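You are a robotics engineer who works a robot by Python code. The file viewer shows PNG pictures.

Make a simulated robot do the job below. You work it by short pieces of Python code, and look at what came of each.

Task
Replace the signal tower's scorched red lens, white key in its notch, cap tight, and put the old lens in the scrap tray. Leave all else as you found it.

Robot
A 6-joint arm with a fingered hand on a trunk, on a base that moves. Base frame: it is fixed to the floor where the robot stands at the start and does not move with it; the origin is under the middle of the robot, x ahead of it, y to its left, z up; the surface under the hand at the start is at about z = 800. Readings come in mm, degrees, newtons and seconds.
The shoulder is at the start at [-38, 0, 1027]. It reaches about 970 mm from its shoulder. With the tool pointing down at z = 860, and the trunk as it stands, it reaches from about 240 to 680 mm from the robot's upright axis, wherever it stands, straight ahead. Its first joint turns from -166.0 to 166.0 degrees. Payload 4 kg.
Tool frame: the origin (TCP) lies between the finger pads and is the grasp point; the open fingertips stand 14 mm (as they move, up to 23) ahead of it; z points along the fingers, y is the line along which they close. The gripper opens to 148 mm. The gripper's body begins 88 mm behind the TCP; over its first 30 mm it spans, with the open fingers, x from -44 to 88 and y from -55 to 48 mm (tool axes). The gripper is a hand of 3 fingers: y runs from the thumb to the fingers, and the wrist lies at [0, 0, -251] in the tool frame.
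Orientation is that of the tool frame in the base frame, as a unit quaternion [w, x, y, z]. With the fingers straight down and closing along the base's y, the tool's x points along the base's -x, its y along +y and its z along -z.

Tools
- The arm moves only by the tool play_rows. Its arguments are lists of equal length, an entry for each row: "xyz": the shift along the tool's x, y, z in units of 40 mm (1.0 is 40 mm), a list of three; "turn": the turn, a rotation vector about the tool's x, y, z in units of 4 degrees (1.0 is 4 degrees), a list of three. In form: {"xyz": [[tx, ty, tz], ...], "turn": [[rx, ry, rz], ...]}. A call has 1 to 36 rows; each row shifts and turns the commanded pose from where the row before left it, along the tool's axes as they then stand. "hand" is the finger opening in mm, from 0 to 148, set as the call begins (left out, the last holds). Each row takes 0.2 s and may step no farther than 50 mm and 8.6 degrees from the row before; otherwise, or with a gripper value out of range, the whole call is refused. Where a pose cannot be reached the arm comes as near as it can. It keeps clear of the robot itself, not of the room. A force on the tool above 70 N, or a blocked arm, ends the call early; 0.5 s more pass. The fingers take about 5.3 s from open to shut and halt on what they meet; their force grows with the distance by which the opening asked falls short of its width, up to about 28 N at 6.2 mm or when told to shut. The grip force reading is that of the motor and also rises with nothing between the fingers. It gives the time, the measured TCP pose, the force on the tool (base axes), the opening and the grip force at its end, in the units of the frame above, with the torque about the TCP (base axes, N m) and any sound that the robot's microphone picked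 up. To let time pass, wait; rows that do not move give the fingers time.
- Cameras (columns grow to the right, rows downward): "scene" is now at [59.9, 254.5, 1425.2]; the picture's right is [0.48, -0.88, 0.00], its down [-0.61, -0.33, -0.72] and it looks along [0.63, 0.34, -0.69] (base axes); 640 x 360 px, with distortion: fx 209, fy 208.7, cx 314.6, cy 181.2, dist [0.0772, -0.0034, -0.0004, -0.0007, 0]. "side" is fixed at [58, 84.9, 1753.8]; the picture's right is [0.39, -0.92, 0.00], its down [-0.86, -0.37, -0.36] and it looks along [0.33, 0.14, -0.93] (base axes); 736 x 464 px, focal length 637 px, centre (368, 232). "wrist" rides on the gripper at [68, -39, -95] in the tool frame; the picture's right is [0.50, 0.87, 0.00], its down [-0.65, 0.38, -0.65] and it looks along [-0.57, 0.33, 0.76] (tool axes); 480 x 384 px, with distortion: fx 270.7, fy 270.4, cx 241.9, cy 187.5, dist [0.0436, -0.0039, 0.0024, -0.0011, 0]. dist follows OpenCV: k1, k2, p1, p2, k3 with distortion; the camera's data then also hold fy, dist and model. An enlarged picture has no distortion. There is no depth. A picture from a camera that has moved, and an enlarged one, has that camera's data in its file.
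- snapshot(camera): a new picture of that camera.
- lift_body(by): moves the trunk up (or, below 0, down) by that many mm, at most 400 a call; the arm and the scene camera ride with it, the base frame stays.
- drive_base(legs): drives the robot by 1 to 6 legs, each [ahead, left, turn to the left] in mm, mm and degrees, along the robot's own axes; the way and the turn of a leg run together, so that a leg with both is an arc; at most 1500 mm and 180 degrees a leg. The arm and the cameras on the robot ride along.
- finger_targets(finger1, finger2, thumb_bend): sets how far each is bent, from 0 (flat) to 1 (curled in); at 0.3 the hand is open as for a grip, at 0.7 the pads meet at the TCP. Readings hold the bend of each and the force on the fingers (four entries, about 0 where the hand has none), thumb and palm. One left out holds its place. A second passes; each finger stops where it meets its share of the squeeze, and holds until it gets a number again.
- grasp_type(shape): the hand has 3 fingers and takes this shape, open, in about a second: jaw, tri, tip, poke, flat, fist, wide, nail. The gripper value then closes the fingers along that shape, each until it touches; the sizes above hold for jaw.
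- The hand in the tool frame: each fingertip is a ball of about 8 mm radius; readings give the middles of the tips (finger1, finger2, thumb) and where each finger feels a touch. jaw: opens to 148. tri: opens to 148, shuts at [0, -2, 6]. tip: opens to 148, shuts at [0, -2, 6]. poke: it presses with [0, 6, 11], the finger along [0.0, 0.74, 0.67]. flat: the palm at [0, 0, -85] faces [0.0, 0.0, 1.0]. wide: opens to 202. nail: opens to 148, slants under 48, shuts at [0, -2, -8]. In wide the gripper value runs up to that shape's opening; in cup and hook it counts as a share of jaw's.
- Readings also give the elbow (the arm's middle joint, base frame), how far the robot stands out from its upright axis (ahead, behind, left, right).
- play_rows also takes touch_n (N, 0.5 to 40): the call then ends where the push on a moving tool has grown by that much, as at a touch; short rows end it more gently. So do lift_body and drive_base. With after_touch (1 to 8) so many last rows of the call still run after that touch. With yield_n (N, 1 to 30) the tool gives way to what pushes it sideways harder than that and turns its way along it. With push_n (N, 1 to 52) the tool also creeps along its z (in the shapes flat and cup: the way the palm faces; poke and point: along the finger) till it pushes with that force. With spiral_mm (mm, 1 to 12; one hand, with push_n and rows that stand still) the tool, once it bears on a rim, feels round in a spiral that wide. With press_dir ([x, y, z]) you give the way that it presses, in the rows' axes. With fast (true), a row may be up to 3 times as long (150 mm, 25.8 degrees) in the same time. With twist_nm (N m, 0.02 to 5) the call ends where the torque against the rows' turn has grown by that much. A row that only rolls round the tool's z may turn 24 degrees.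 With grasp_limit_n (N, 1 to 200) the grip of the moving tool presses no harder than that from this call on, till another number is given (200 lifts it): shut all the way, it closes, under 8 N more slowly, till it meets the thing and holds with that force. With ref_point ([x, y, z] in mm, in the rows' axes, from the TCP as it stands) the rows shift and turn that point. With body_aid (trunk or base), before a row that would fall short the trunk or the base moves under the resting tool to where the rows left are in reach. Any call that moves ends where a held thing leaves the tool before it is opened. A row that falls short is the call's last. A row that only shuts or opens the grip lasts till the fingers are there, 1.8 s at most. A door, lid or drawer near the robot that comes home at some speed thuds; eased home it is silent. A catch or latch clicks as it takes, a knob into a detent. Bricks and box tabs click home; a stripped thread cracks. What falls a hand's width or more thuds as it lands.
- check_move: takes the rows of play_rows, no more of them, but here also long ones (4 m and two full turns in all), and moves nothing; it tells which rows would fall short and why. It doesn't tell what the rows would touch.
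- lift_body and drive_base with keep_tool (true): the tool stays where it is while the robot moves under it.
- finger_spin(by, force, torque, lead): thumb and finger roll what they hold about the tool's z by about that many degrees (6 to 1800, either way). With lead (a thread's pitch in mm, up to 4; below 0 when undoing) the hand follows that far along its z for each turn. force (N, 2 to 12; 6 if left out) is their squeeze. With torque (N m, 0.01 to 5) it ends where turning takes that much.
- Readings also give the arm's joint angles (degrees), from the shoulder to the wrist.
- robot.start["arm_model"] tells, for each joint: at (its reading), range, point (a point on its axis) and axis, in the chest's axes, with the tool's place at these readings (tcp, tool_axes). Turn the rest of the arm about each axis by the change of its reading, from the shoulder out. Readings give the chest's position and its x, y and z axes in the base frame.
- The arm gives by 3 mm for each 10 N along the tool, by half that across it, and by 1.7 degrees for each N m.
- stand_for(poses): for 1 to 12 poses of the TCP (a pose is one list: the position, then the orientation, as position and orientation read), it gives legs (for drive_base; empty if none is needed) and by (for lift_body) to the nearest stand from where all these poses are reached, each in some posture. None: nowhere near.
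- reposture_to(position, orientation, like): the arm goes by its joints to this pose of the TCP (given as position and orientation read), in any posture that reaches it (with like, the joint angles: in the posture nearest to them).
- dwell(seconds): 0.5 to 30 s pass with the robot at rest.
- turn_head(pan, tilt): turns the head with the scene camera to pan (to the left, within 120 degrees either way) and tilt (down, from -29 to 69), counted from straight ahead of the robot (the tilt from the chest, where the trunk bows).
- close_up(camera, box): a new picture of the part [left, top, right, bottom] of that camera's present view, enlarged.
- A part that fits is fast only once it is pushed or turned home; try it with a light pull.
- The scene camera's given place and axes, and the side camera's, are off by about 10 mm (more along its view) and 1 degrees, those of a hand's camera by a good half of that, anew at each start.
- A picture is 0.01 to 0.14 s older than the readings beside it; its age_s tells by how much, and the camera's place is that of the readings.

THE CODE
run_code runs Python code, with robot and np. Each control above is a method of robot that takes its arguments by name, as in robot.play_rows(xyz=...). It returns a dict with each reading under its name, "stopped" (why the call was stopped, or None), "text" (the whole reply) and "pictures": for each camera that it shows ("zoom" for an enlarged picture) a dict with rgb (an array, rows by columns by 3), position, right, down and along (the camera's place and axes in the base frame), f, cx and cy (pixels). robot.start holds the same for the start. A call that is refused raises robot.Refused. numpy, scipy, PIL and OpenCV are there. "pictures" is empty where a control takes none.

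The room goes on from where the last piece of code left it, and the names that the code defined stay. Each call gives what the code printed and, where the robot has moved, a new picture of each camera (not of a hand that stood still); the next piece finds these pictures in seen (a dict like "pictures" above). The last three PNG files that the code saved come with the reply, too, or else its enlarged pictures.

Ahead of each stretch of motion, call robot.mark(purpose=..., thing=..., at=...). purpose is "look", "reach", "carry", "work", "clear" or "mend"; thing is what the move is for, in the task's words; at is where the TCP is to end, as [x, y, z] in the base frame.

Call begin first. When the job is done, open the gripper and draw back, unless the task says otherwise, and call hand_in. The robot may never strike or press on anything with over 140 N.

Request:
begin()

```text
The code runs in /workdir/runs/start0.
time: 0.0
position: [458.7, -70.0, 1109.5]
orientation: [0.0, 0.0, 1.0, 0.0]
contact_force: [-0.5, -0.3, 0.3]
wrist_torque: [-0.01, 0.02, 0.0]
finger_gap: 148.2
grasp_force: 0.0
shape: jaw
bend: [0.3, 0.3, 0.3]
finger forces: [0.0, 0.1, 0.0, 0.0, 0.0, 0.0]
fingertips: [[71.1, 41.1, 5.8], [-71.9, 40.8, 6.0], [0.2, -81.3, 6.2]]
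joint angles: [9.3, 7.9, 0.0, 79.4, 1.7, 82.1, -99.4]
elbow: [118.1, -14.1, 1371.0]
trunk travel left (down, up): [-177.0, 140.0]
robot x, y, heading: [0.6, -2.6, -0.1]
stands out: [542.0, 313.0, 380.0, 260.0]
chest position: [-67.2, -0.3, 1032.5]
chest axes: [[0.9824, 0.0, -0.1868], [0.0, 1.0, 0.0], [0.1868, 0.0, 0.9824]]
head pan, tilt: [28.5, 43.8]
at 0 s; pictures: scene, wrist, side
```

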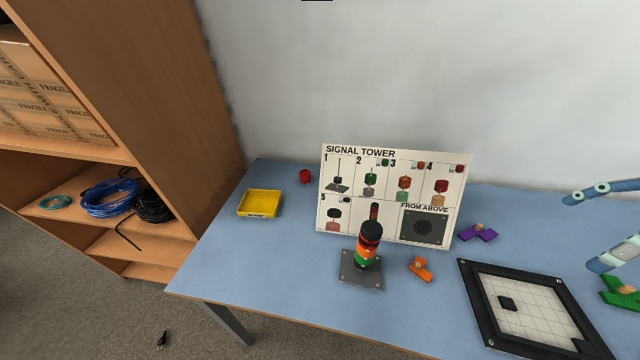

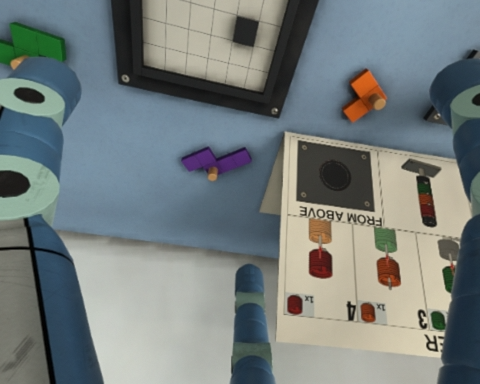

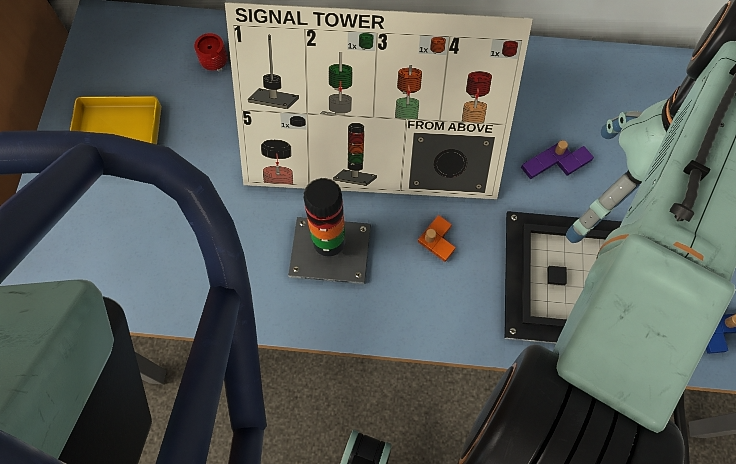

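```python
import numpy as np
from PIL import Image
print(robot.start.keys())
print(robot.start['arm_model'])
def save(p,name):
    Image.fromarray(np.asarray(p['rgb']).astype(np.uint8)).save(name)
r=robot.close_up(camera='side',box=[220,0,540,205]); z1=r['pictures']['zoom']; save(z1,'z1.png')
print({k:v for k,v in z1.items() if k!='rgb'}, z1['rgb'].shape)
r=robot.close_up(camera='side',box=[270,170,390,290]); z2=r['pictures']['zoom']; save(z2,'z2.png')
r=robot.close_up(camera='side',box=[170,15,250,85]); z3=r['pictures']['zoom']; save(z3,'z3.png')
print(r['text'])
```

```text
dict_keys(['stopped', 'text', 'time', 'position', 'orientation', 'contact_force', 'wrist_torque', 'finger_gap', 'grasp_force', 'shape', 'bend', 'finger forces', 'fingertips', 'joint angles', 'elbow', 'trunk travel left (down, up)', 'robot x, y, heading', 'stands out', 'chest position', 'chest axes', 'head pan, tilt', 'pictures', 'arm_model'])
{'at': [9.3, 7.91, 0.0, 79.38, 1.75, 82.06, -99.38], 'range': [[-164.0, 164.0], [-84.0, 118.0], [0.0, 0.0], [2.0, 147.0], [-164.0, 164.0], [-115.0, 115.0], [-172.0, 172.0]], 'point': [[30.0, 0.0, -167.5], [30.0, 0.0, 0.0], [45.3, -2.5, 111.3], [118.0, -14.4, 365.6], [225.3, -32.0, 408.8], [456.9, -69.9, 419.9], [470.0, -69.9, 351.2]], 'axis': [[0.0, 0.0, -1.0], [0.1616, 0.9869, 0.0], [0.0, 0.0, 0.0], [0.1616, 0.9869, 0.0], [0.9858, -0.1614, 0.0473], [0.1601, 0.9866, 0.0304], [0.1873, -0.0001, -0.9823]], 'slides': [False, False, False, False, False, False, False], 'tcp': [503.9, -69.9, 173.7], 'tool_axes': [[-0.9823, -0.0001, -0.1873], [0.0, 1.0, -0.0001], [0.1873, -0.0001, -0.9823]]}
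{'position': array([  58. ,   84.9, 1753.8]), 'right': array([ 0.3948, -0.9188,  0.    ]), 'down': array([-0.8572, -0.3683, -0.3599]), 'along': array([ 0.3307,  0.1421, -0.933 ]), 'f': 1442.7, 'cx': 340.8, 'cy': 525.1, 'age_s': 0.048} (464, 736, 3)
6.63 times; it has an f, cx and cy of its own
at 0 s; pictures: z1.png, z2.png, z3.png
```

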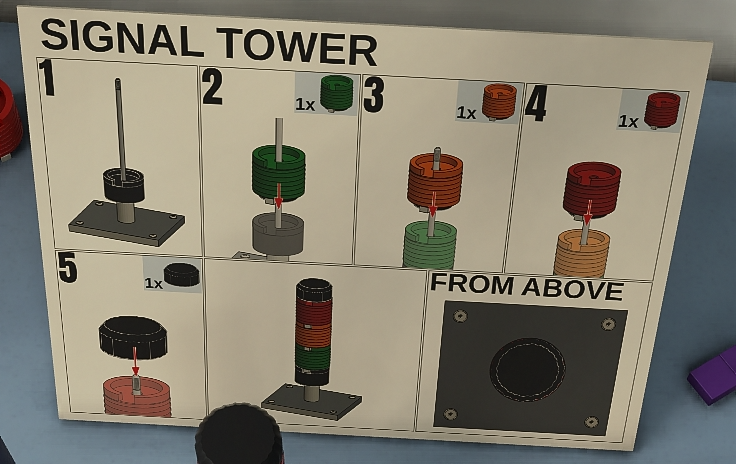

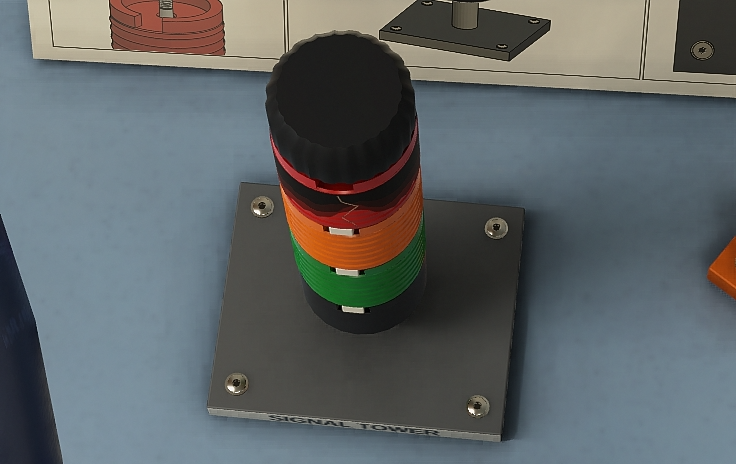

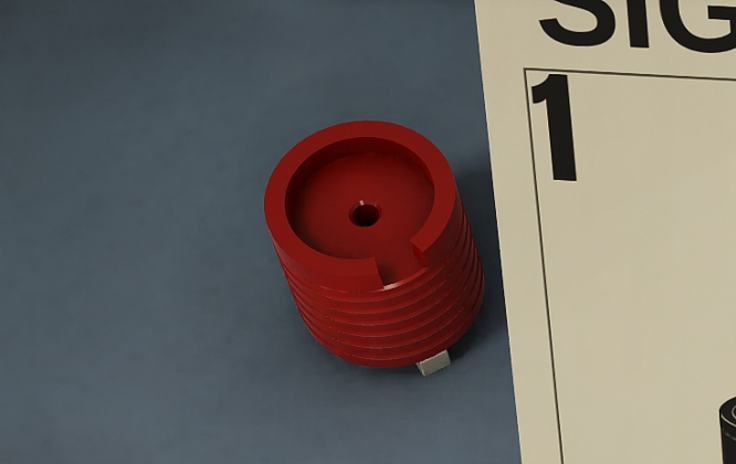

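```python
r=robot.close_up(camera='scene',box=[310,210,430,300]); s1=r['pictures']['zoom']; save(s1,'s1.png')
print({k:v for k,v in s1.items() if k!='rgb'}, s1['rgb'].shape)
r=robot.close_up(camera='scene',box=[275,155,345,200]); s2=r['pictures']['zoom']; save(s2,'s2.png')
r=robot.close_up(camera='scene',box=[215,150,345,240]); s3=r['pictures']['zoom']; save(s3,'s3.png')
for n,p in robot.start['pictures'].items(): print(n,{k:v for k,v in p.items() if k!='rgb'})
```

```text
{'position': array([  59.9,  254.5, 1425.2]), 'right': array([ 0.4778, -0.8784,  0.    ]), 'down': array([-0.6082, -0.3308, -0.7216]), 'along': array([ 0.6339,  0.3448, -0.6923]), 'f': 850.4, 'cx': 99.7, 'cy': -115.1, 'age_s': 0.033} (358, 640, 3)
scene {'position': array([  59.9,  254.5, 1425.2]), 'right': array([ 0.4778, -0.8784,  0.    ]), 'down': array([-0.6082, -0.3308, -0.7216]), 'along': array([ 0.6339,  0.3448, -0.6923]), 'f': 209.0, 'cx': 314.6, 'cy': 181.2, 'fy': 208.7, 'dist': array([ 0.0772, -0.0034, -0.0004, -0.0007,  0.    ]), 'model': 'radial', 'age_s': 0.033}
wrist {'position': array([ 392.9, -109.7, 1203.4]), 'right': array([-5.005e-01,  8.657e-01, -1.000e-04]), 'down': array([0.6538, 0.3781, 0.6553]), 'along': array([ 0.5674,  0.3279, -0.7553]), 'f': 270.7, 'cx': 241.9, 'cy': 187.5, 'fy': 270.4, 'dist': array([ 0.0436, -0.0039,  0.0024, -0.0011,  0.    ]), 'model': 'radial', 'age_s': 0.043}
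side {'position': array([  58. ,   84.9, 1753.8]), 'right': array([ 0.3948, -0.9188,  0.    ]), 'down': array([-0.8572, -0.3683, -0.3599]), 'along': array([ 0.3307,  0.1421, -0.933 ]), 'f': 637.4, 'cx': 368.0, 'cy': 232.0, 'age_s': 0.048}
at 0 s; pictures: s1.png, s2.png, s3.png
```

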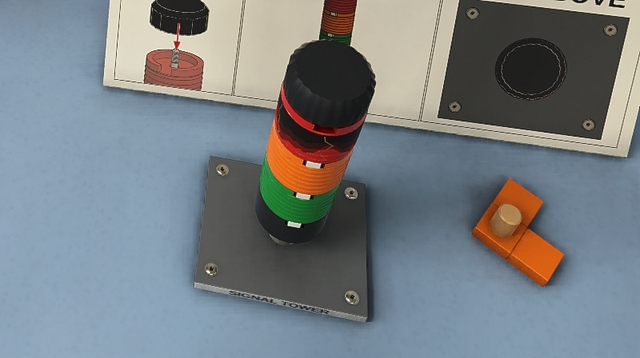

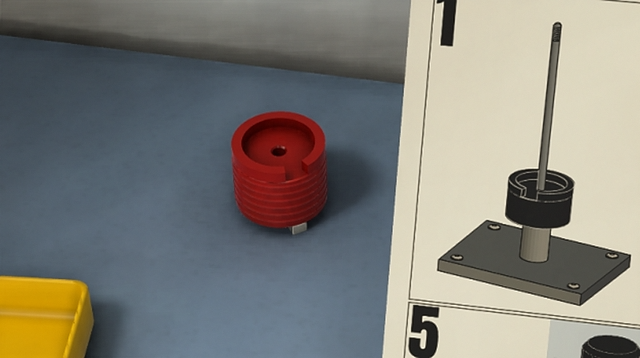

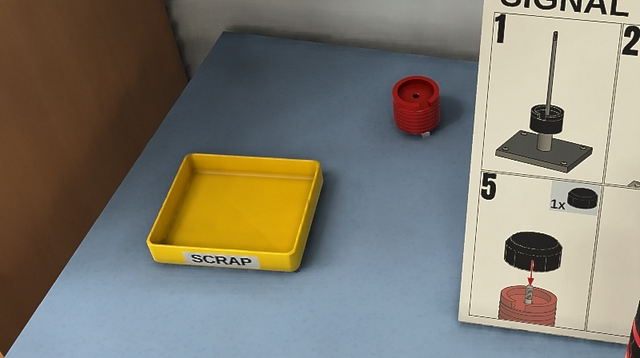

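```python
r=robot.close_up(camera='side',box=[235,105,385,195]); save(r['pictures']['zoom'],'c1.png')
r=robot.close_up(camera='side',box=[370,25,530,125]); save(r['pictures']['zoom'],'c2.png')
r=robot.close_up(camera='side',box=[50,70,190,160]); z4=r['pictures']['zoom']; save(z4,'c3.png')
```

```text
at 0 s; pictures: c1.png, c2.png, c3.png
```

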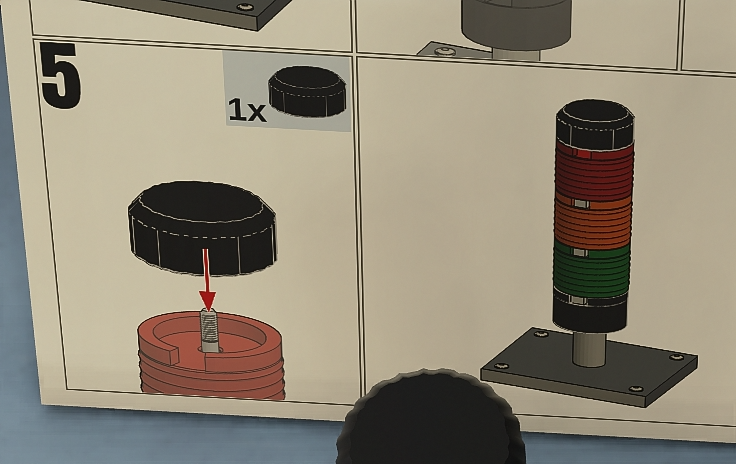

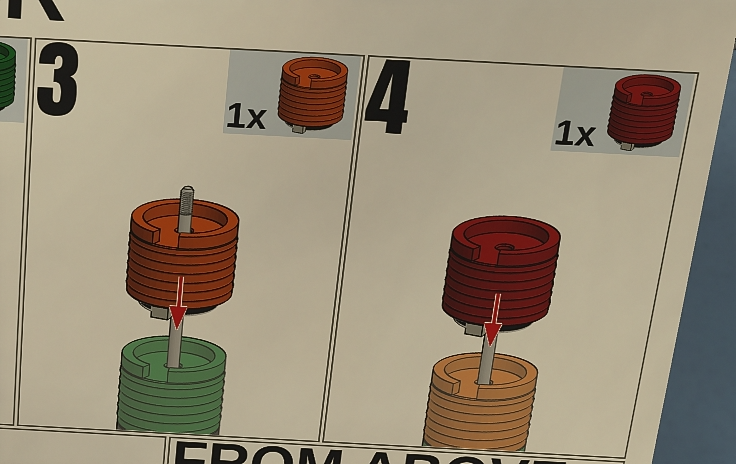

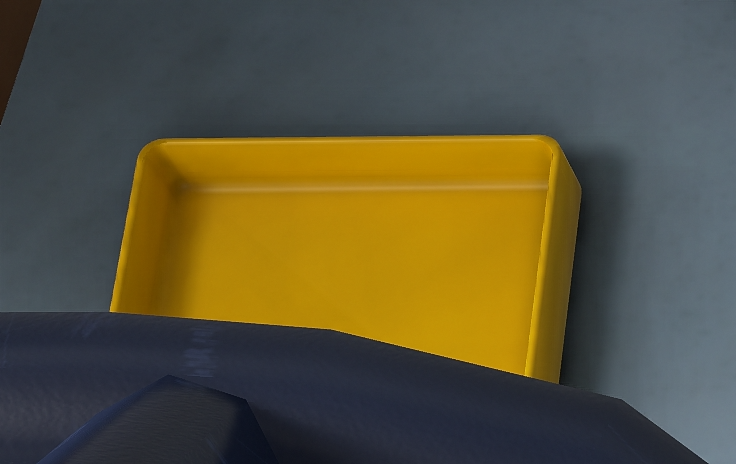

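```python
import cv2
from scipy.spatial.transform import Rotation as Rot
def camR(p): return np.array([p['right'],p['down'],p['along']],float)
def ray(p,uv):
    u,v=uv
    if 'dist' in p and p.get('dist') is not None:
        K=np.array([[p['f'],0,p['cx']],[0,p.get('fy',p['f']),p['cy']],[0,0,1]],float)
        x,y=cv2.undistortPoints(np.array([[[u,v]]],float),K,np.array(p['dist'],float))[0,0]
    else:
        x=(u-p['cx'])/p['f']; y=(v-p['cy'])/p.get('fy',p['f'])
    d=camR(p).T@np.array([x,y,1.0]); return np.array(p['position'],float), d/np.linalg.norm(d)
def proj(p,X):
    X=np.atleast_2d(np.array(X,float)); c=(X-np.array(p['position']))@camR(p).T
    x=c[:,0]/c[:,2]; y=c[:,1]/c[:,2]
    if 'dist' in p and p.get('dist') is not None:
        k1,k2,p1,p2,k3=p['dist']; r2=x*x+y*y; k=1+k1*r2+k2*r2**2+k3*r2**3
        x,y=x*k+2*p1*x*y+p2*(r2+2*x*x), y*k+p1*(r2+2*y*y)+2*p2*x*y
    return np.stack([p['f']*x+p['cx'],p.get('fy',p['f'])*y+p['cy']],1)
def tri(*obs):
    A=np.zeros((3,3));b=np.zeros(3);rs=[ray(p,uv) for p,uv in obs]
    for o,d in rs:
        M=np.eye(3)-np.outer(d,d);A+=M;b+=M@o
    X=np.linalg.solve(A,b)
    return X.round(1),[round(float(np.linalg.norm(np.cross(X-o,d))),1) for o,d in rs]
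def onz(p,uv,z):
    o,d=ray(p,uv); return o+d*(z-o[2])/d[2]
for n,a,b in [('sc1',(262,206),(222,169)),('sc2',(496,228),(351,193)),('sc3',(237,383),(211,269)),('sc4',(478,406),(352,297)),('cap',(340,89),(331,65)),('k3',(342,231),(313,164)),('k2',(347,272),(304,196)),('k1',(353,309),(295,224))]:
    print(n,tri((z2,a),(s1,b)))
print('hole',tri((z3,(365,213)),(s2,(278,151))))
print('key',tri((z3,(435,363)),(s2,(299,228))))
for n,uv in [('sc1',(262,206)),('sc2',(496,228)),('sc3',(237,383)),('sc4',(478,406))]: print(n,onz(z2,uv,810))
for n,uv in [('sc1',(222,169)),('sc2',(351,193)),('sc3',(211,269)),('sc4',(352,297))]: print(n,onz(s1,uv,810))
P0=robot.start['pictures']
r=robot.close_up(camera='wrist',box=[240,0,480,192]); w1=r['pictures']['zoom']; save(w1,'w1.png')
r=robot.close_up(camera='side',box=[400,120,640,350]); z5=r['pictures']['zoom']; save(z5,'z5.png')
r=robot.close_up(camera='scene',box=[400,205,600,360]); s5=r['pictures']['zoom']; save(s5,'s5.png')
```

```text
sc1 (array([340.3, 312.2, 895.1]), [4.5, 4.5])
sc2 (array([374.1, 230.9, 877.6]), [5.3, 5.3])
sc3 (array([276. , 292.2, 891.9]), [6.1, 6.1])
sc4 (array([309.2, 210. , 872.6]), [6.8, 6.8])
cap (array([ 333.3,  265.8, 1056. ]), [5.4, 5.4])
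k3 (array([309.5, 257.7, 999.5]), [5.5, 5.5])
k2 (array([306.9, 256.6, 968.4]), [5.5, 5.5])
k1 (array([305.8, 256. , 935.4]), [5.8, 5.8])
hole (array([542.6, 561.8, 917.6]), [4.2, 4.2])
key (array([524.9, 540.3, 893. ]), [3.5, 3.5])
sc1 [365.02471122 330.40213295 810.        ]
sc2 [394.19743931 237.82064416 810.        ]
sc3 [291.83848454 306.80274452 810.        ]
sc4 [321.1916414  214.06029248 810.        ]
sc1 [389.08144396 325.6583161  810.        ]
sc2 [417.73263173 232.16663554 810.        ]
sc3 [314.70371188 303.09066867 810.        ]
sc4 [343.84369317 209.56294795 810.        ]
at 0 s; pictures: w1.png, z5.png, s5.png
```

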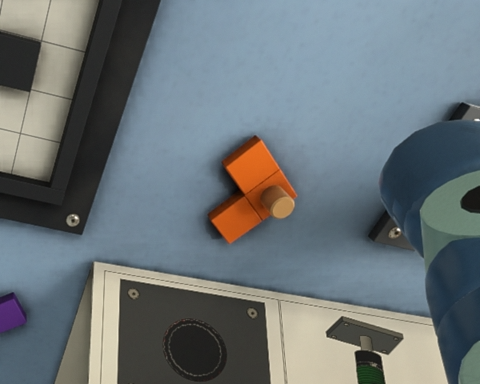

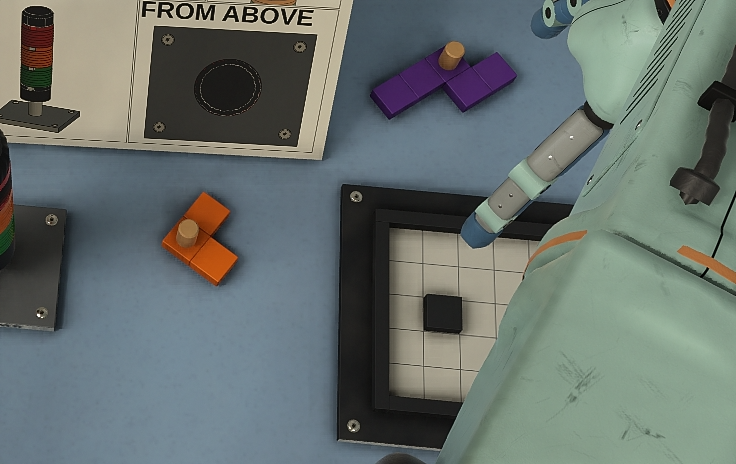

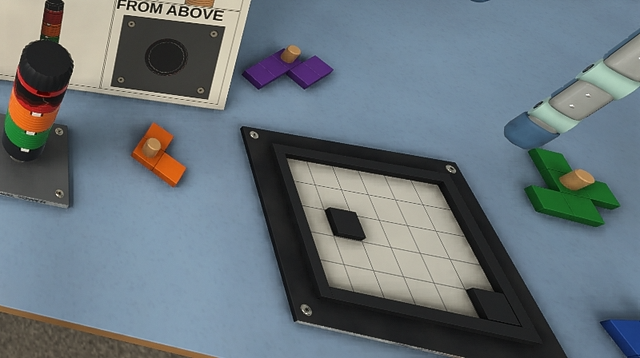

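```python
r=robot.close_up(camera='wrist',box=[60,0,300,192]); w2=r['pictures']['zoom']; save(w2,'w2.png')
r=robot.close_up(camera='wrist',box=[240,110,480,360]); w3=r['pictures']['zoom']; save(w3,'w3.png')
r=robot.close_up(camera='scene',box=[305,135,485,255]); s6=r['pictures']['zoom']; save(s6,'s6.png')
```

```text
at 0 s; pictures: w2.png, w3.png, s6.png
```

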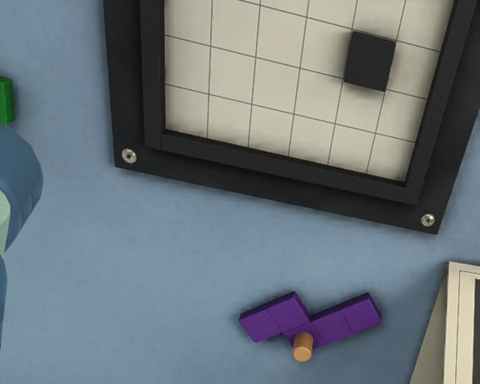

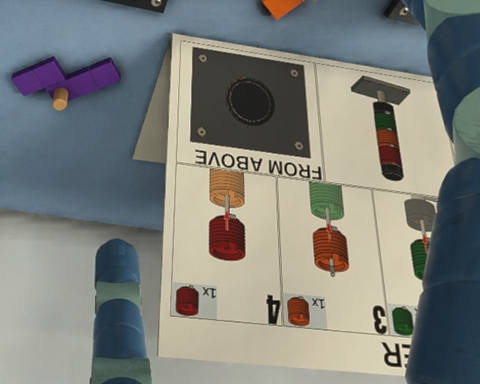

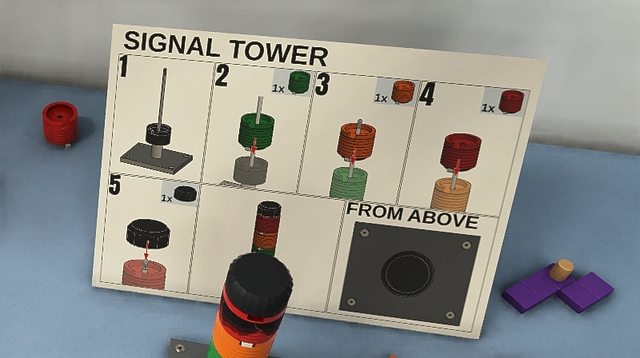

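```python
from scipy.optimize import least_squares
for p in [z1,z2,z3,z4,z5,P0['side']]: p['cam']='side'
for p in [s1,s2,s3,s5,s6,P0['scene']]: p['cam']='scene'
for p in [w1,w2,w3,P0['wrist']]: p['cam']='wrist'
OBS={
'sc1':[(z2,(262,206)),(s1,(222,169))],
'sc2':[(z2,(496,228)),(s1,(351,193)),(w1,(395,233))],
'sc3':[(z2,(237,383)),(s1,(211,269))],
'sc4':[(z2,(478,406)),(s1,(352,297))],
'cap':[(z2,(340,89)),(s1,(331,65))],
'k3':[(z2,(342,231)),(s1,(313,164))],
'k2':[(z2,(347,272)),(s1,(304,196))],
'k1':[(z2,(353,309)),(s1,(295,224))],
'hole':[(z3,(365,213)),(s2,(278,151))],
'nkey':[(z3,(435,363)),(s2,(299,228))],
'oknob':[(w1,(283,206)),(z5,(187,228)),(s5,(152,144))],
'b1':[(w1,(72,220)),(z5,(356,196)),(s5,(254,134))],
'b2':[(z5,(353,426)),(s5,(306,310))],
'b3':[(w2,(129,156)),(s5,(451,169))],
'pknob':[(w2,(302,353)),(z5,(454,49)),(s5,(293,50))],
'cTL':[(z5,(168,40)),(s6,(365,233)),(w3,(298,143))],
'cTR':[(z5,(300,46)),(s6,(467,244)),(w3,(202,132))],
'cBL':[(z5,(159,127)),(s6,(352,302)),(w3,(294,73))],
'cBR':[(z5,(285,134)),(s6,(449,316)),(w3,(202,58))],
'cardBR':[(z1,(634,450)),(s6,(479,339)),(w3,(173,34))],
'cardTR':[(z1,(712,42)),(s6,(548,60)),(w3,(159,357))],
'cardTL':[(z1,(17,6)),(s6,(112,24))],
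'cardBL':[(z1,(59,419)),(s6,(92,287))],
'blk':[(w2,(371,60)),(z5,(443,314)),(s5,(346,222))],
}
CAMS=['side','scene','wrist']
CAL={c:np.zeros(6) for c in CAMS}
def fix(p,cal=None):
    e=(cal or CAL)[p['cam']]
    R=camR(p); q=dict(p)
    q['position']=np.array(p['position'])+R.T@e[:3]
    R2=Rot.from_rotvec(np.radians(e[3:])).as_matrix()@R
    q['right'],q['down'],q['along']=R2
    return q
def BA(OBS,extra=None,verbose=True):
    names=list(OBS)
    X0=np.array([tri(*[(fix(p),uv) for p,uv in OBS[n]])[0] for n in names])
    x0=np.concatenate([np.concatenate([CAL[c] for c in CAMS]),X0.ravel()])
    sig={'side':[6,6,10,.6,.6,.6],'scene':[6,6,10,.6,.6,.6],'wrist':[3.5,3.5,5,.35,.35,.35]}
    def unpack(x):
        return {c:x[6*i:6*i+6] for i,c in enumerate(CAMS)},dict(zip(names,x[18:].reshape(-1,3)))
    def res(x):
        cal,X=unpack(x);r=[]
        for n in names:
            for p,uv in OBS[n]:
                r+=list((proj(fix(p,cal),X[n])[0]-uv)/(0.8 if p['f']<2000 else 1.5))
        for c in CAMS: r+=list(cal[c]/sig[c])
        if extra: r+=list(extra(X,cal))
        return np.array(r)
    s=least_squares(res,x0,loss='soft_l1')
    cal,X=unpack(s.x)
    C=np.linalg.inv(s.jac.T@s.jac); sd=np.sqrt(np.diag(C))
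    if verbose:
        for i,c in enumerate(CAMS): print(c,cal[c].round(2),sd[6*i:6*i+6].round(2))
        for i,n in enumerate(names): print(n,X[n].round(1),sd[18+3*i:21+3*i].round(1),[np.round(proj(fix(p,cal),X[n])[0]-uv,1).tolist() for p,uv in OBS[n]])
    return cal,X
def extra(X,cal):
    r=[(X[a][2]-X['sc1'][2])/0.3 for a in ['sc2','sc3','sc4']]
    r+=[(X[a][2]-X['b1'][2])/0.3 for a in ['b2','b3']]
    r+=[(X['cardBL'][2]-X['cardBR'][2])/0.3,(X['cardTL'][2]-X['cardTR'][2])/0.3,(X['oknob'][2]-X['pknob'][2])/0.5]
    r+=list((X['k1']-X['k3'])[:2]/0.7)+list((X['k2']-X['k3'])[:2]/0.7)
    return r
CAL,X=BA(OBS,extra)
```

```text
side [-0.9  -2.73 -3.43 -0.86 -0.27 -0.31] [4.29 5.11 7.67 0.35 0.26 0.31]
scene [  3.29   3.54 -10.34  -0.69   1.06  -0.26] [5.09 4.17 5.39 0.35 0.28 0.26]
wrist [ 0.74  0.18  1.89 -0.15 -0.05 -0.1 ] [3.41 3.26 4.99 0.36 0.3  0.27]
sc1 [382.  333.4 818.6] [5.  6.  7.8] [[0.1, -0.3], [-0.1, 0.2]]
sc2 [410.8 240.6 818.6] [5.  5.1 7.8] [[0.2, -0.7], [-0.1, -0.2], [0.1, -0.8]]
sc3 [308.  310.  818.6] [4.7 5.7 7.8] [[-0.2, 0.2], [0.1, -0.1]]
sc4 [337.  217.2 818.6] [4.6 4.8 7.8] [[-0.2, -0.4], [0.1, 0.2]]
cap [ 361.2  275.1 1021.1] [4.9 5.1 6.8] [[-1.3, -3.3], [0.5, 1.2]]
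k3 [335.7 267.  958.6] [4.6 5.1 6.8] [[-1.0, 0.3], [0.3, 0.0]]
k2 [335.6 267.  919.4] [4.6 5.1 7.3] [[0.7, 0.3], [-0.3, -0.2]]
k1 [335.6 267.1 880.6] [4.6 5.1 7.7] [[0.6, 0.1], [-0.2, -0.1]]
hole [609.8 615.7 848.5] [7.4 9.6 8.4] [[-0.1, -0.0], [0.1, 0.0]]
nkey [594.6 595.3 814. ] [7.4 9.4 8.9] [[-0.3, -0.1], [0.2, 0.1]]
oknob [436.7 138.3 837.9] [4.9 4.3 7.5] [[-0.2, 0.8], [-0.2, 1.1], [0.1, 0.1]]
b1 [525.7  25.  814.8] [5.6 4.  8. ] [[0.2, 0.1], [0.3, -0.2], [-0.2, 0.4]]
b2 [346.7 -30.4 814.8] [4.5 3.9 8. ] [[-0.0, -0.2], [0.0, 0.2]]
b3 [ 589.7 -180.7  814.8] [6.3 4.7 8. ] [[-0.1, -0.3], [-0.1, -0.5]]
pknob [670.   -6.8 837.8] [7.  4.2 7.5] [[0.1, 0.2], [0.1, 0.3], [-0.0, -0.2]]
cTL [550.4 202.8 901.3] [5.6 4.8 7. ] [[0.3, 0.2], [-0.5, 0.5], [-0.0, 1.4]]
cTR [583.5 108.5 903.4] [5.8 4.3 6.9] [[0.1, -0.0], [-0.1, 0.4], [0.0, 0.3]]
cBL [512.4 190.  833.5] [5.5 4.8 7.7] [[0.5, -0.2], [-0.4, -0.1], [0.2, -0.2]]
cBR [547.3  95.6 830.2] [5.7 4.3 7.7] [[-0.3, -0.1], [0.2, -0.4], [-0.1, -0.6]]
cardBR [546.4  60.4 814. ] [5.8 4.2 7.9] [[-0.5, 0.0], [0.4, -0.4], [-0.3, -0.3]]
cardTR [ 685.5  109.2 1071. ] [6.5 4.3 5.4] [[0.4, 0.4], [-0.7, -1.0], [0.0, -0.2]]
cardTL [ 548.3  502.  1071. ] [5.9 7.8 5.5] [[-0.3, 0.2], [0.5, -0.5]]
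cardBL [407.1 452.7 814. ] [5.5 7.4 7.9] [[0.3, 0.4], [-0.5, -0.8]]
blk [454.6 -66.  821.4] [5.  3.9 7.8] [[0.1, 0.2], [0.0, -0.3], [0.1, 1.8]]
at 0 s; pictures: none, as the robot has not moved
```

```python
ZT=808
sc=fix(P0['scene']); sd_=fix(P0['side'])
th=np.radians(17.5); eD=np.array([np.cos(th),np.sin(th),0]); eL=np.array([-np.sin(th),np.cos(th),0])
def show(n,Xp): print(n,np.round(Xp,0),'depth/lat',round(Xp@eD),round(Xp@eL))
for n,uv in [('FL',(165,291)),('BL',(256,157)),('F',(430,357))]: show(n,onz(sc,uv,ZT))
for n,uv in [('F1',(135,334)),('F2',(510,367))]: show(n,onz(sd_,uv,ZT))
show('leg foot',onz(sc,(248,343),0)); show('leg foot',onz(sd_,(160,380),0))
show('shelf foot',onz(sc,(120,277),0));show('shelf foot',onz(sc,(168,284),0))
for n,uv in [('tBL',(187,153)),('tBR',(322,161)),('tFR',(297,256)),('tFL',(146,246))]: show(n,onz(fix(s3),uv,ZT+25))
print(tri((fix(s3),(187,154)),(fix(z4),(145,143))),tri((fix(s3),(320,162)),(fix(z4),(555,140))))
for n in ['cap','hole','cardTL','cardBL','cardTR','cardBR','oknob']: show(n,X[n])
show('back foot of card',onz(fix(w3),(133,159),ZT))
def quat(R):
    q=Rot.from_matrix(R).as_quat(); return [float(q[3]),float(q[0]),float(q[1]),float(q[2])]
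def Rof(q): return Rot.from_quat([q[1],q[2],q[3],q[0]]).as_matrix()
R0=np.diag([-1.,1,-1])
def Ryaw(a): return Rot.from_euler('z',a,degrees=True).as_matrix()@R0
poses=[[360,275,1100]+quat(Ryaw(0)),[360,275,985]+quat(Ryaw(0)),[610,616,835]+quat(Ryaw(0)),[610,616,950]+quat(Ryaw(0)),[400,680,840]+quat(Ryaw(0))]
print(robot.stand_for(poses=poses)['text'])
r=robot.close_up(camera='side',box=[0,130,736,464]); save(r['pictures']['zoom'],'a.png')
r=robot.close_up(camera='side',box=[280,330,560,464]); save(r['pictures']['zoom'],'b.png')
```

```text
FL [ 53. 725. 808.] depth/lat 269 675
BL [644. 921. 808.] depth/lat 892 685
F [253.  79. 808.] depth/lat 265 -1
F1 [123. 492. 808.] depth/lat 265 432
F2 [296. -45. 808.] depth/lat 269 -131
leg foot [ 98. 706.   0.] depth/lat 306 644
leg foot [ 94. 710.   0.] depth/lat 303 649
shelf foot [ -19. 1681.    0.] depth/lat 487 1609
shelf foot [  87. 1369.    0.] depth/lat 495 1279
tBL [439. 785. 833.] depth/lat 655 617
tBR [495. 657. 833.] depth/lat 670 478
tFR [387. 606. 833.] depth/lat 551 462
tFL [330. 735. 833.] depth/lat 536 602
(array([435.7, 780.2, 837.2]), [0.0, 0.0]) (array([488. , 653.8, 840.1]), [0.7, 0.7])
cap [ 361.  275. 1021.] depth/lat 427 154
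hole [610. 616. 849.] depth/lat 767 404
cardTL [ 548.  502. 1071.] depth/lat 674 314
cardBL [407. 453. 814.] depth/lat 524 309
cardTR [ 685.  109. 1071.] depth/lat 687 -102
cardBR [546.  60. 814.] depth/lat 539 -107
oknob [437. 138. 838.] depth/lat 458 1
back foot of card [729. 128. 808.] depth/lat 733 -97
legs: [[225.0, 300.0, 0.0], [0.0, 0.0, 15.0]]
by: -100.0
at 0 s; pictures: scene, wrist, side, a.png, b.png
```

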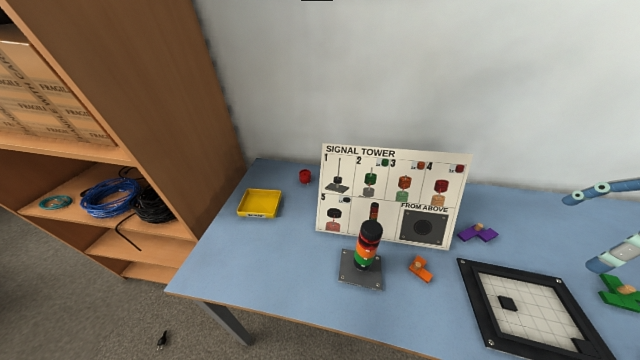

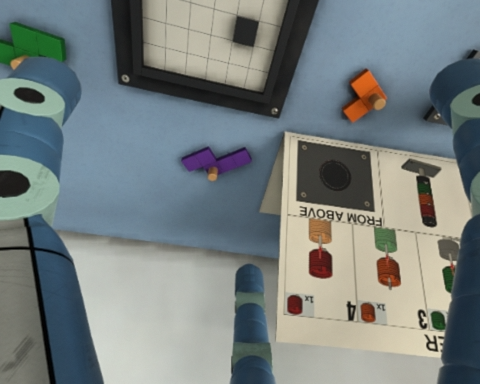

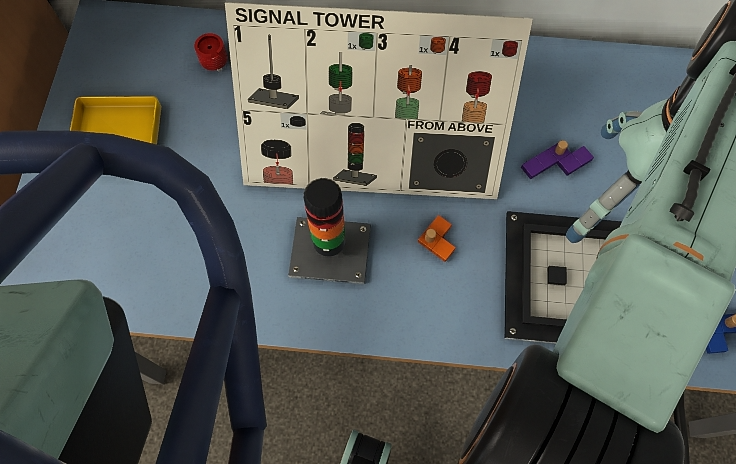

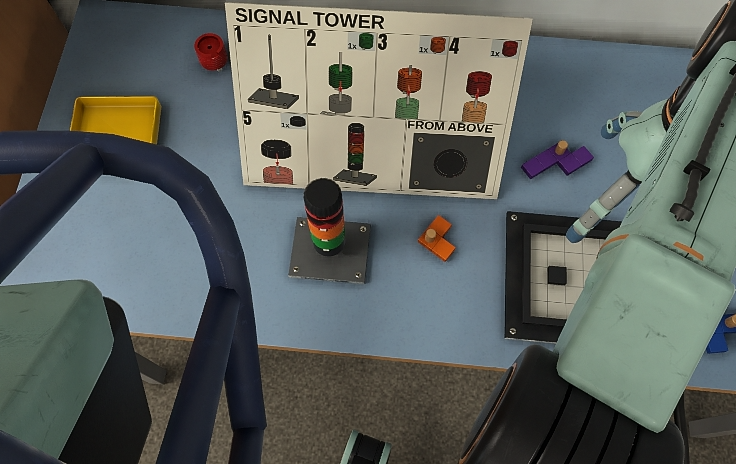

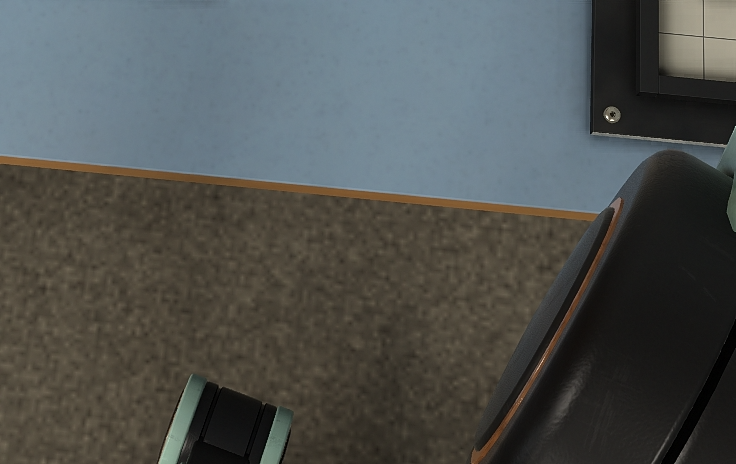

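```python
cur=np.array(robot.start['position']); 
for x in [660,700,740,780,820,900]:
    d=R0.T@(np.array([x,0,835])-cur)/40
    r=robot.check_move(xyz=[d.tolist()],turn=[[0,0,0]]); print(x,r['text'])
for x in [660,700,740,780,820]:
    print(x,robot.stand_for(poses=[[x,0,835]+quat(R0)])['text'].replace('\n',' '))
for x in [330,280,230,180]:
    d=R0.T@(np.array([x,-100,1080])-cur)/40
    r=robot.check_move(xyz=[d.tolist()],turn=[[0,0,0]]); print(x,r['text'])
for p in [[360,275,1100],[360,275,985],[250,450,830]]:
    d=R0.T@(np.array(p)-cur)/40
    r=robot.check_move(xyz=[d.tolist()],turn=[[0,0,0]]); print(p,r['text'])
```

```text
660 every row is in reach
fingertips at the last pose, as now bent (base frame): [[590.0, 41.0, 828.0], [732.0, 41.0, 829.0], [661.0, -82.0, 829.0]]
700 would fall short: row 1 (row 1: the arm is stretched; short by 28.0 mm and 0.0 degrees; no clear posture reaches the last pose from here; it does with the base 100.0 mm ahead and 0.0 to the left; it does with the tool turned by [21.0, -21.0, 0.0] degrees about the base axes; with body_aid the robot looks for a place from which the rows are in reach)
fingertips at the last pose, as now bent (base frame): [[630.0, 41.0, 828.0], [772.0, 41.0, 829.0], [701.0, -82.0, 829.0]]
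740 would fall short: row 1 (row 1: the arm is stretched; short by 89.0 mm and 0.0 degrees; no clear posture reaches the last pose from here; it does with the base 200.0 mm ahead and 0.0 to the left; it does with the tool turned by [0.0, -30.0, 0.0] degrees about the base axes; with body_aid the robot looks for a place from which the rows are in reach)
fingertips at the last pose, as now bent (base frame): [[670.0, 41.0, 828.0], [812.0, 41.0, 829.0], [741.0, -82.0, 829.0]]
780 would fall short: row 1 (row 1: the arm is stretched; short by 145.0 mm and 0.0 degrees; no clear posture reaches the last pose from here; it does with the base 200.0 mm ahead and 0.0 to the left; with body_aid the robot looks for a place from which the rows are in reach)
fingertips at the last pose, as now bent (base frame): [[710.0, 41.0, 829.0], [852.0, 41.0, 829.0], [781.0, -82.0, 829.0]]
820 would fall short: row 1 (row 1: the arm is stretched; short by 197.0 mm and 0.0 degrees; no clear posture reaches the last pose from here; it does with the base 200.0 mm ahead and 0.0 to the left; with body_aid the robot looks for a place from which the rows are in reach)
fingertips at the last pose, as now bent (base frame): [[750.0, 41.0, 829.0], [892.0, 41.0, 829.0], [821.0, -82.0, 829.0]]
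900 would fall short: row 1 (row 1: the arm is stretched; short by 292.0 mm and 0.0 degrees; no clear posture reaches the last pose from here; it does with the base 300.0 mm ahead and 0.0 to the left; with body_aid the robot looks for a place from which the rows are in reach)
fingertips at the last pose, as now bent (base frame): [[830.0, 41.0, 829.0], [972.0, 41.0, 829.0], [901.0, -82.0, 829.0]]
660 legs: [[150.0, 0.0, 0.0]] by: 0.0
700 legs: [[150.0, 0.0, 0.0]] by: 100.0
740 legs: [[225.0, -75.0, 0.0]] by: 0.0
780 legs: [[300.0, -150.0, 0.0]] by: -100.0
820 legs: [[300.0, 0.0, 0.0], [0.0, 0.0, 15.0]] by: -100.0
330 every row is in reach
fingertips at the last pose, as now bent (base frame): [[260.0, -59.0, 1073.0], [402.0, -59.0, 1073.0], [331.0, -182.0, 1073.0]]
280 every row is in reach
fingertips at the last pose, as now bent (base frame): [[210.0, -59.0, 1073.0], [352.0, -59.0, 1073.0], [281.0, -182.0, 1073.0]]
230 every row is in reach
fingertips at the last pose, as now bent (base frame): [[160.0, -59.0, 1073.0], [302.0, -59.0, 1073.0], [231.0, -182.0, 1073.0]]
180 every row is in reach
fingertips at the last pose, as now bent (base frame): [[110.0, -59.0, 1073.0], [252.0, -59.0, 1073.0], [181.0, -182.0, 1073.0]]
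[360, 275, 1100] every row is in reach
fingertips at the last pose, as now bent (base frame): [[290.0, 316.0, 1093.0], [432.0, 316.0, 1093.0], [361.0, 193.0, 1093.0]]
[360, 275, 985] every row is in reach
fingertips at the last pose, as now bent (base frame): [[290.0, 316.0, 978.0], [432.0, 316.0, 978.0], [361.0, 193.0, 978.0]]
[250, 450, 830] every row is in reach
fingertips at the last pose, as now bent (base frame): [[180.0, 491.0, 823.0], [322.0, 491.0, 823.0], [251.0, 368.0, 823.0]]
at 0 s; pictures: scene, wrist, side
```

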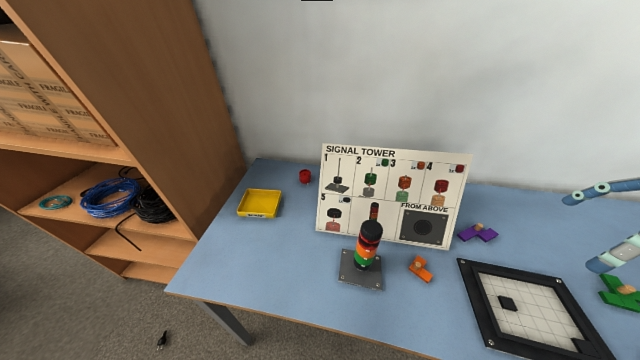

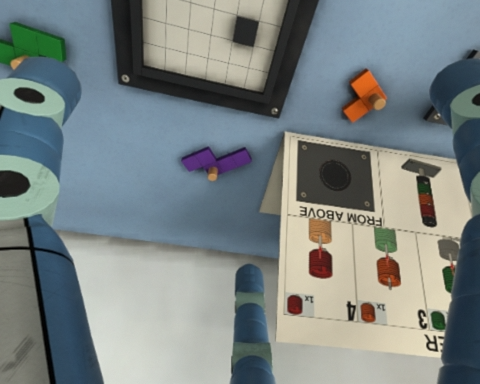

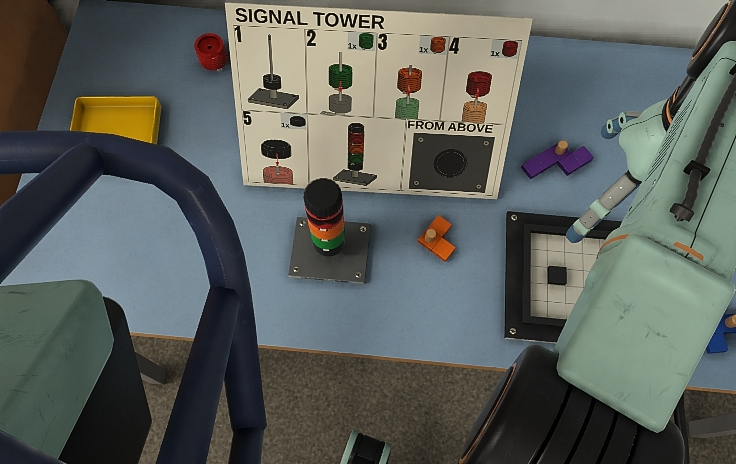

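```python
robot.mark(purpose="look",thing="room between the trunk and the table",at=[459,-70,1110])
r=robot.turn_head(pan=-45,tilt=52); print(r['text'])
```

```text
time: 1.9
position: [458.7, -70.0, 1109.5]
orientation: [0.0, 0.0, 1.0, 0.0]
contact_force: [0.1, 0.3, -0.4]
wrist_torque: [-0.02, 0.01, -0.01]
finger_gap: 148.2
grasp_force: 0.1
shape: jaw
bend: [0.3, 0.3, 0.3]
finger forces: [0.0, 0.0, 0.0, 0.0, 0.1, 0.1]
fingertips: [[71.1, 41.1, 5.8], [-71.9, 40.8, 6.0], [0.2, -81.3, 6.2]]
joint angles: [9.3, 7.9, 0.0, 79.4, 1.7, 82.1, -99.4]
elbow: [118.1, -14.1, 1371.0]
trunk travel left (down, up): [-177.0, 140.0]
robot x, y, heading: [0.6, -2.6, -0.1]
stands out: [542.0, 313.0, 353.0, 260.0]
chest position: [-67.1, -0.3, 1032.5]
chest axes: [[0.9824, 0.0, -0.1868], [0.0, 1.0, 0.0], [0.1868, 0.0, 0.9824]]
head pan, tilt: [-45.0, 52.1]
at 2 s; pictures: scene, wrist, side
```

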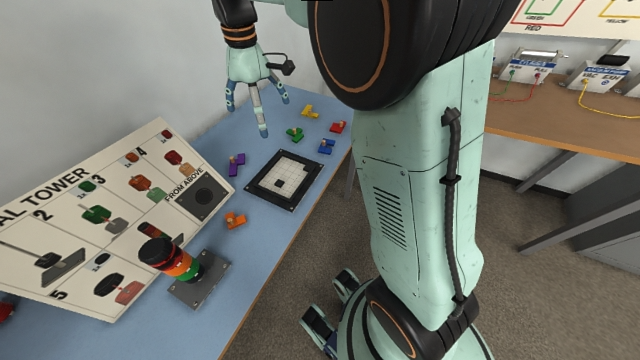

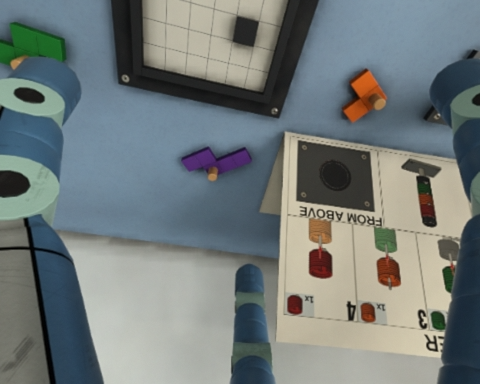

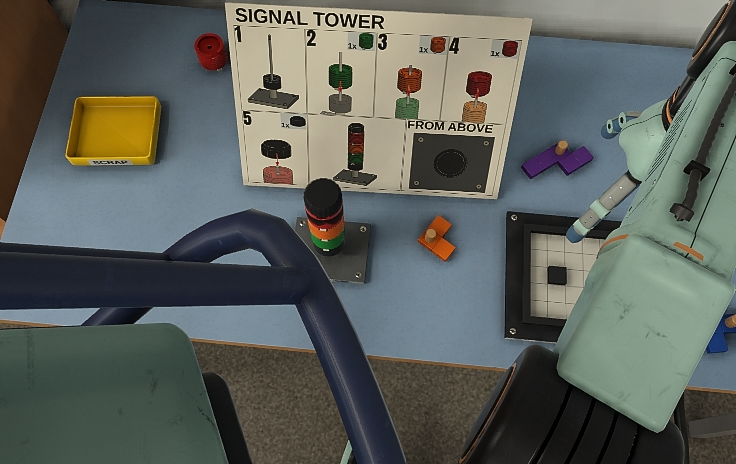

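```python
sB=seen['scene']; sB['cam']='scene'
print({k:v for k,v in sB.items() if k!='rgb'})
def cu(cam,box,name=None):
    p=robot.close_up(camera=cam,box=[int(round(b)) for b in box])['pictures']['zoom']; p['cam']=cam
    if name: save(p,name)
    return p
s7=cu('scene',[270,240,510,360],'s7.png')
s8=cu('scene',[125,225,245,315],'s8.png')
s9=cu('scene',[160,110,340,235],'s9.png')
```

```text
{'position': array([  37.7,  150.3, 1412.4]), 'right': array([-0.7075, -0.7067,  0.    ]), 'down': array([-0.5573,  0.558 , -0.6148]), 'along': array([ 0.4345, -0.435 , -0.7887]), 'f': 209.0, 'cx': 314.6, 'cy': 181.2, 'fy': 208.7, 'dist': array([ 0.0772, -0.0034, -0.0004, -0.0007,  0.    ]), 'model': 'radial', 'age_s': 0.035, 'cam': 'scene'}
at 2 s; pictures: s7.png, s8.png, s9.png
```

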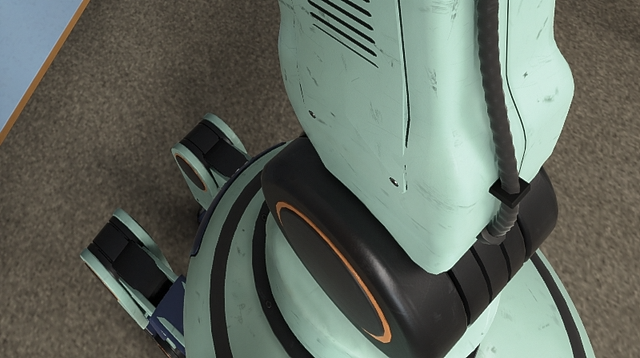

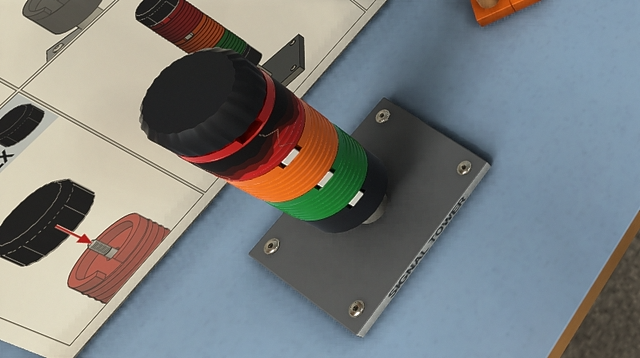

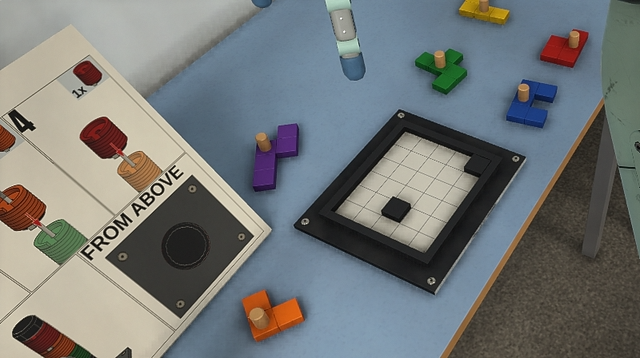

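```python
for n,uv in [('sc1',(271,246)),('sc2',(382,116)),('sc3',(356,308)),('sc4',(464,167)),('k3',(291,157)),('k2',(325,179)),('k1',(356,198))]: OBS[n].append((s8,uv))
for n,uv in [('oknob',(257,315)),('pknob',(261,138)),('b1',(305,221)),('b2',(431,281)),('b3',(401,115)),('blk',(396,206)),('cTL',(123,257)),('cTR',(192,188)),('cBL',(180,303)),('cBR',(241,237)),('cardBR',(271,230)),('cardTR',(71,25))]: OBS[n].append((s9,uv))
OBS['cap'][0]=(z2,(339,87))
CAL,X=BA(OBS,extra)
# knee
print(tri((fix(s7),(100,232)),(fix(P0['side']),(371,437))))
for z in [300,400,500,600,700]:
    print(z,onz(fix(s7),(100,232),z).round(),onz(fix(s7),(192,131),z).round())
for z in [750,800,850,900]:
    print(z,[onz(fix(s7),uv,z).round()[:2].tolist() for uv in [(185,340),(187,270),(215,200),(280,145),(560,290),(595,355)]])
```

```text
side [ 0.16 -1.54 -2.83 -0.54 -0.43 -0.03] [2.59 3.46 4.84 0.21 0.16 0.26]
scene [  5.75   5.68 -12.72  -0.27   1.05   0.02] [1.18 3.24 3.33 0.12 0.2  0.2 ]
wrist [-0.21 -1.61 -1.22 -0.59 -0.03  0.08] [3.24 3.36 4.33 0.46 0.27 0.23]
sc1 [376.  326.2 819.3] [3.2 2.3 6.2] [[-0.0, -0.2], [0.1, 0.1], [0.0, 0.1]]
sc2 [405.2 234.  819.3] [3.5 2.1 6.2] [[0.0, -0.8], [-0.2, -0.4], [0.1, -1.2], [0.1, -0.1]]
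sc3 [302.6 302.7 819.3] [2.6 1.8 6.2] [[-0.1, 0.1], [0.3, -0.2], [0.1, 0.3]]
sc4 [331.9 210.4 819.3] [2.9 1.7 6.2] [[0.1, -0.4], [0.1, 0.1], [0.0, 0.1]]
cap [ 356.3  269.6 1021.6] [3.4 2.  6.1] [[-1.1, -2.2], [0.4, 0.9]]
k3 [331.  261.  958.3] [2.8 1.8 5.7] [[-0.9, 0.6], [0.3, 0.6], [-0.3, -0.3]]
k2 [330.7 260.9 919.5] [2.8 1.8 6. ] [[0.2, -0.1], [-0.7, -0.2], [0.3, -0.3]]
k1 [330.8 260.8 880.1] [2.8 1.8 6.2] [[0.4, -0.1], [-0.6, -0.0], [0.0, -0.2]]
hole [602.7 608.8 845.3] [5.6 5.2 6.9] [[-0.1, -0.0], [0.1, 0.0]]
nkey [587.6 588.3 811. ] [5.6 5.1 7.3] [[-0.3, -0.1], [0.1, 0.1]]
oknob [431.3 132.1 839.4] [3.7 2.2 6. ] [[-0.2, 0.3], [0.1, 1.2], [0.4, 0.1], [-0.9, 0.4]]
b1 [519.7  19.6 817.9] [4.5 2.7 6.3] [[0.4, 0.2], [0.5, -0.1], [0.2, 0.3], [-0.2, 0.2]]
b2 [342.2 -36.1 817.9] [3.4 2.4 6.3] [[0.0, -0.2], [-0.1, 0.0], [0.2, 0.1]]
b3 [ 584.1 -184.8  817.9] [5.5 3.9 6.3] [[-0.3, -0.4], [-0.4, -0.3], [-0.3, 0.1]]
pknob [663.8 -11.4 839.4] [5.9 3.3 6. ] [[0.0, 0.4], [0.0, 0.6], [0.0, -0.1], [-0.2, -0.1]]
cTL [544.8 197.4 901.3] [4.4 2.7 5.8] [[0.3, 0.1], [-0.5, 0.4], [0.0, 1.5], [0.3, -0.0]]
cTR [578.  103.4 904.1] [4.7 2.8 5.7] [[0.3, 0.0], [-0.0, 0.4], [0.0, 0.3], [-0.2, 0.2]]
cBL [506.6 183.9 834.6] [4.3 2.5 6.2] [[0.6, -0.3], [-0.2, -0.3], [0.3, -0.2], [0.3, 0.6]]
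cBR [541.5  90.1 831.9] [4.6 2.7 6.2] [[-0.3, -0.2], [0.3, -0.7], [-0.0, -0.4], [0.4, 0.3]]
cardBR [540.9  55.2 815.1] [4.7 2.7 6.3] [[-0.9, 0.1], [-0.1, -0.4], [-0.4, -0.3], [0.6, -0.9]]
cardTR [ 680.6  105.6 1069.7] [5.3 3.3 5. ] [[0.4, 0.7], [-0.9, -0.4], [-0.1, -0.5], [-0.5, -0.7]]
cardTL [ 541.3  495.7 1069.7] [4.  3.6 5. ] [[-0.3, 0.2], [0.8, -0.8]]
cardBL [400.1 444.5 815.1] [3.3 2.9 6.3] [[0.2, 0.4], [-0.2, -1.0]]
blk [449.4 -70.9 825.7] [4.1 2.8 6.2] [[0.1, 0.3], [0.2, -0.7], [0.5, 1.4], [0.1, 2.2]]
(array([146.5, 105.8, 410.6]), [0.4, 0.4])
300 [159. 100. 300.] [ 158. -126.  300.]
400 [147. 105. 400.] [ 146. -101.  400.]
500 [135. 110. 500.] [134. -75. 500.]
600 [123. 115. 600.] [122. -50. 600.]
700 [111. 120. 700.] [110. -25. 700.]
750 [[-9.0, 124.0], [25.0, 84.0], [44.0, 20.0], [30.0, -69.0], [-227.0, -150.0], [-266.0, -124.0]]
800 [[-6.0, 127.0], [25.0, 90.0], [43.0, 30.0], [29.0, -52.0], [-208.0, -128.0], [-245.0, -104.0]]
850 [[-4.0, 129.0], [25.0, 95.0], [41.0, 40.0], [29.0, -35.0], [-189.0, -105.0], [-223.0, -83.0]]
900 [[-1.0, 131.0], [25.0, 100.0], [40.0, 50.0], [28.0, -19.0], [-170.0, -82.0], [-201.0, -62.0]]
at 2 s; pictures: none, as the robot has not moved
```

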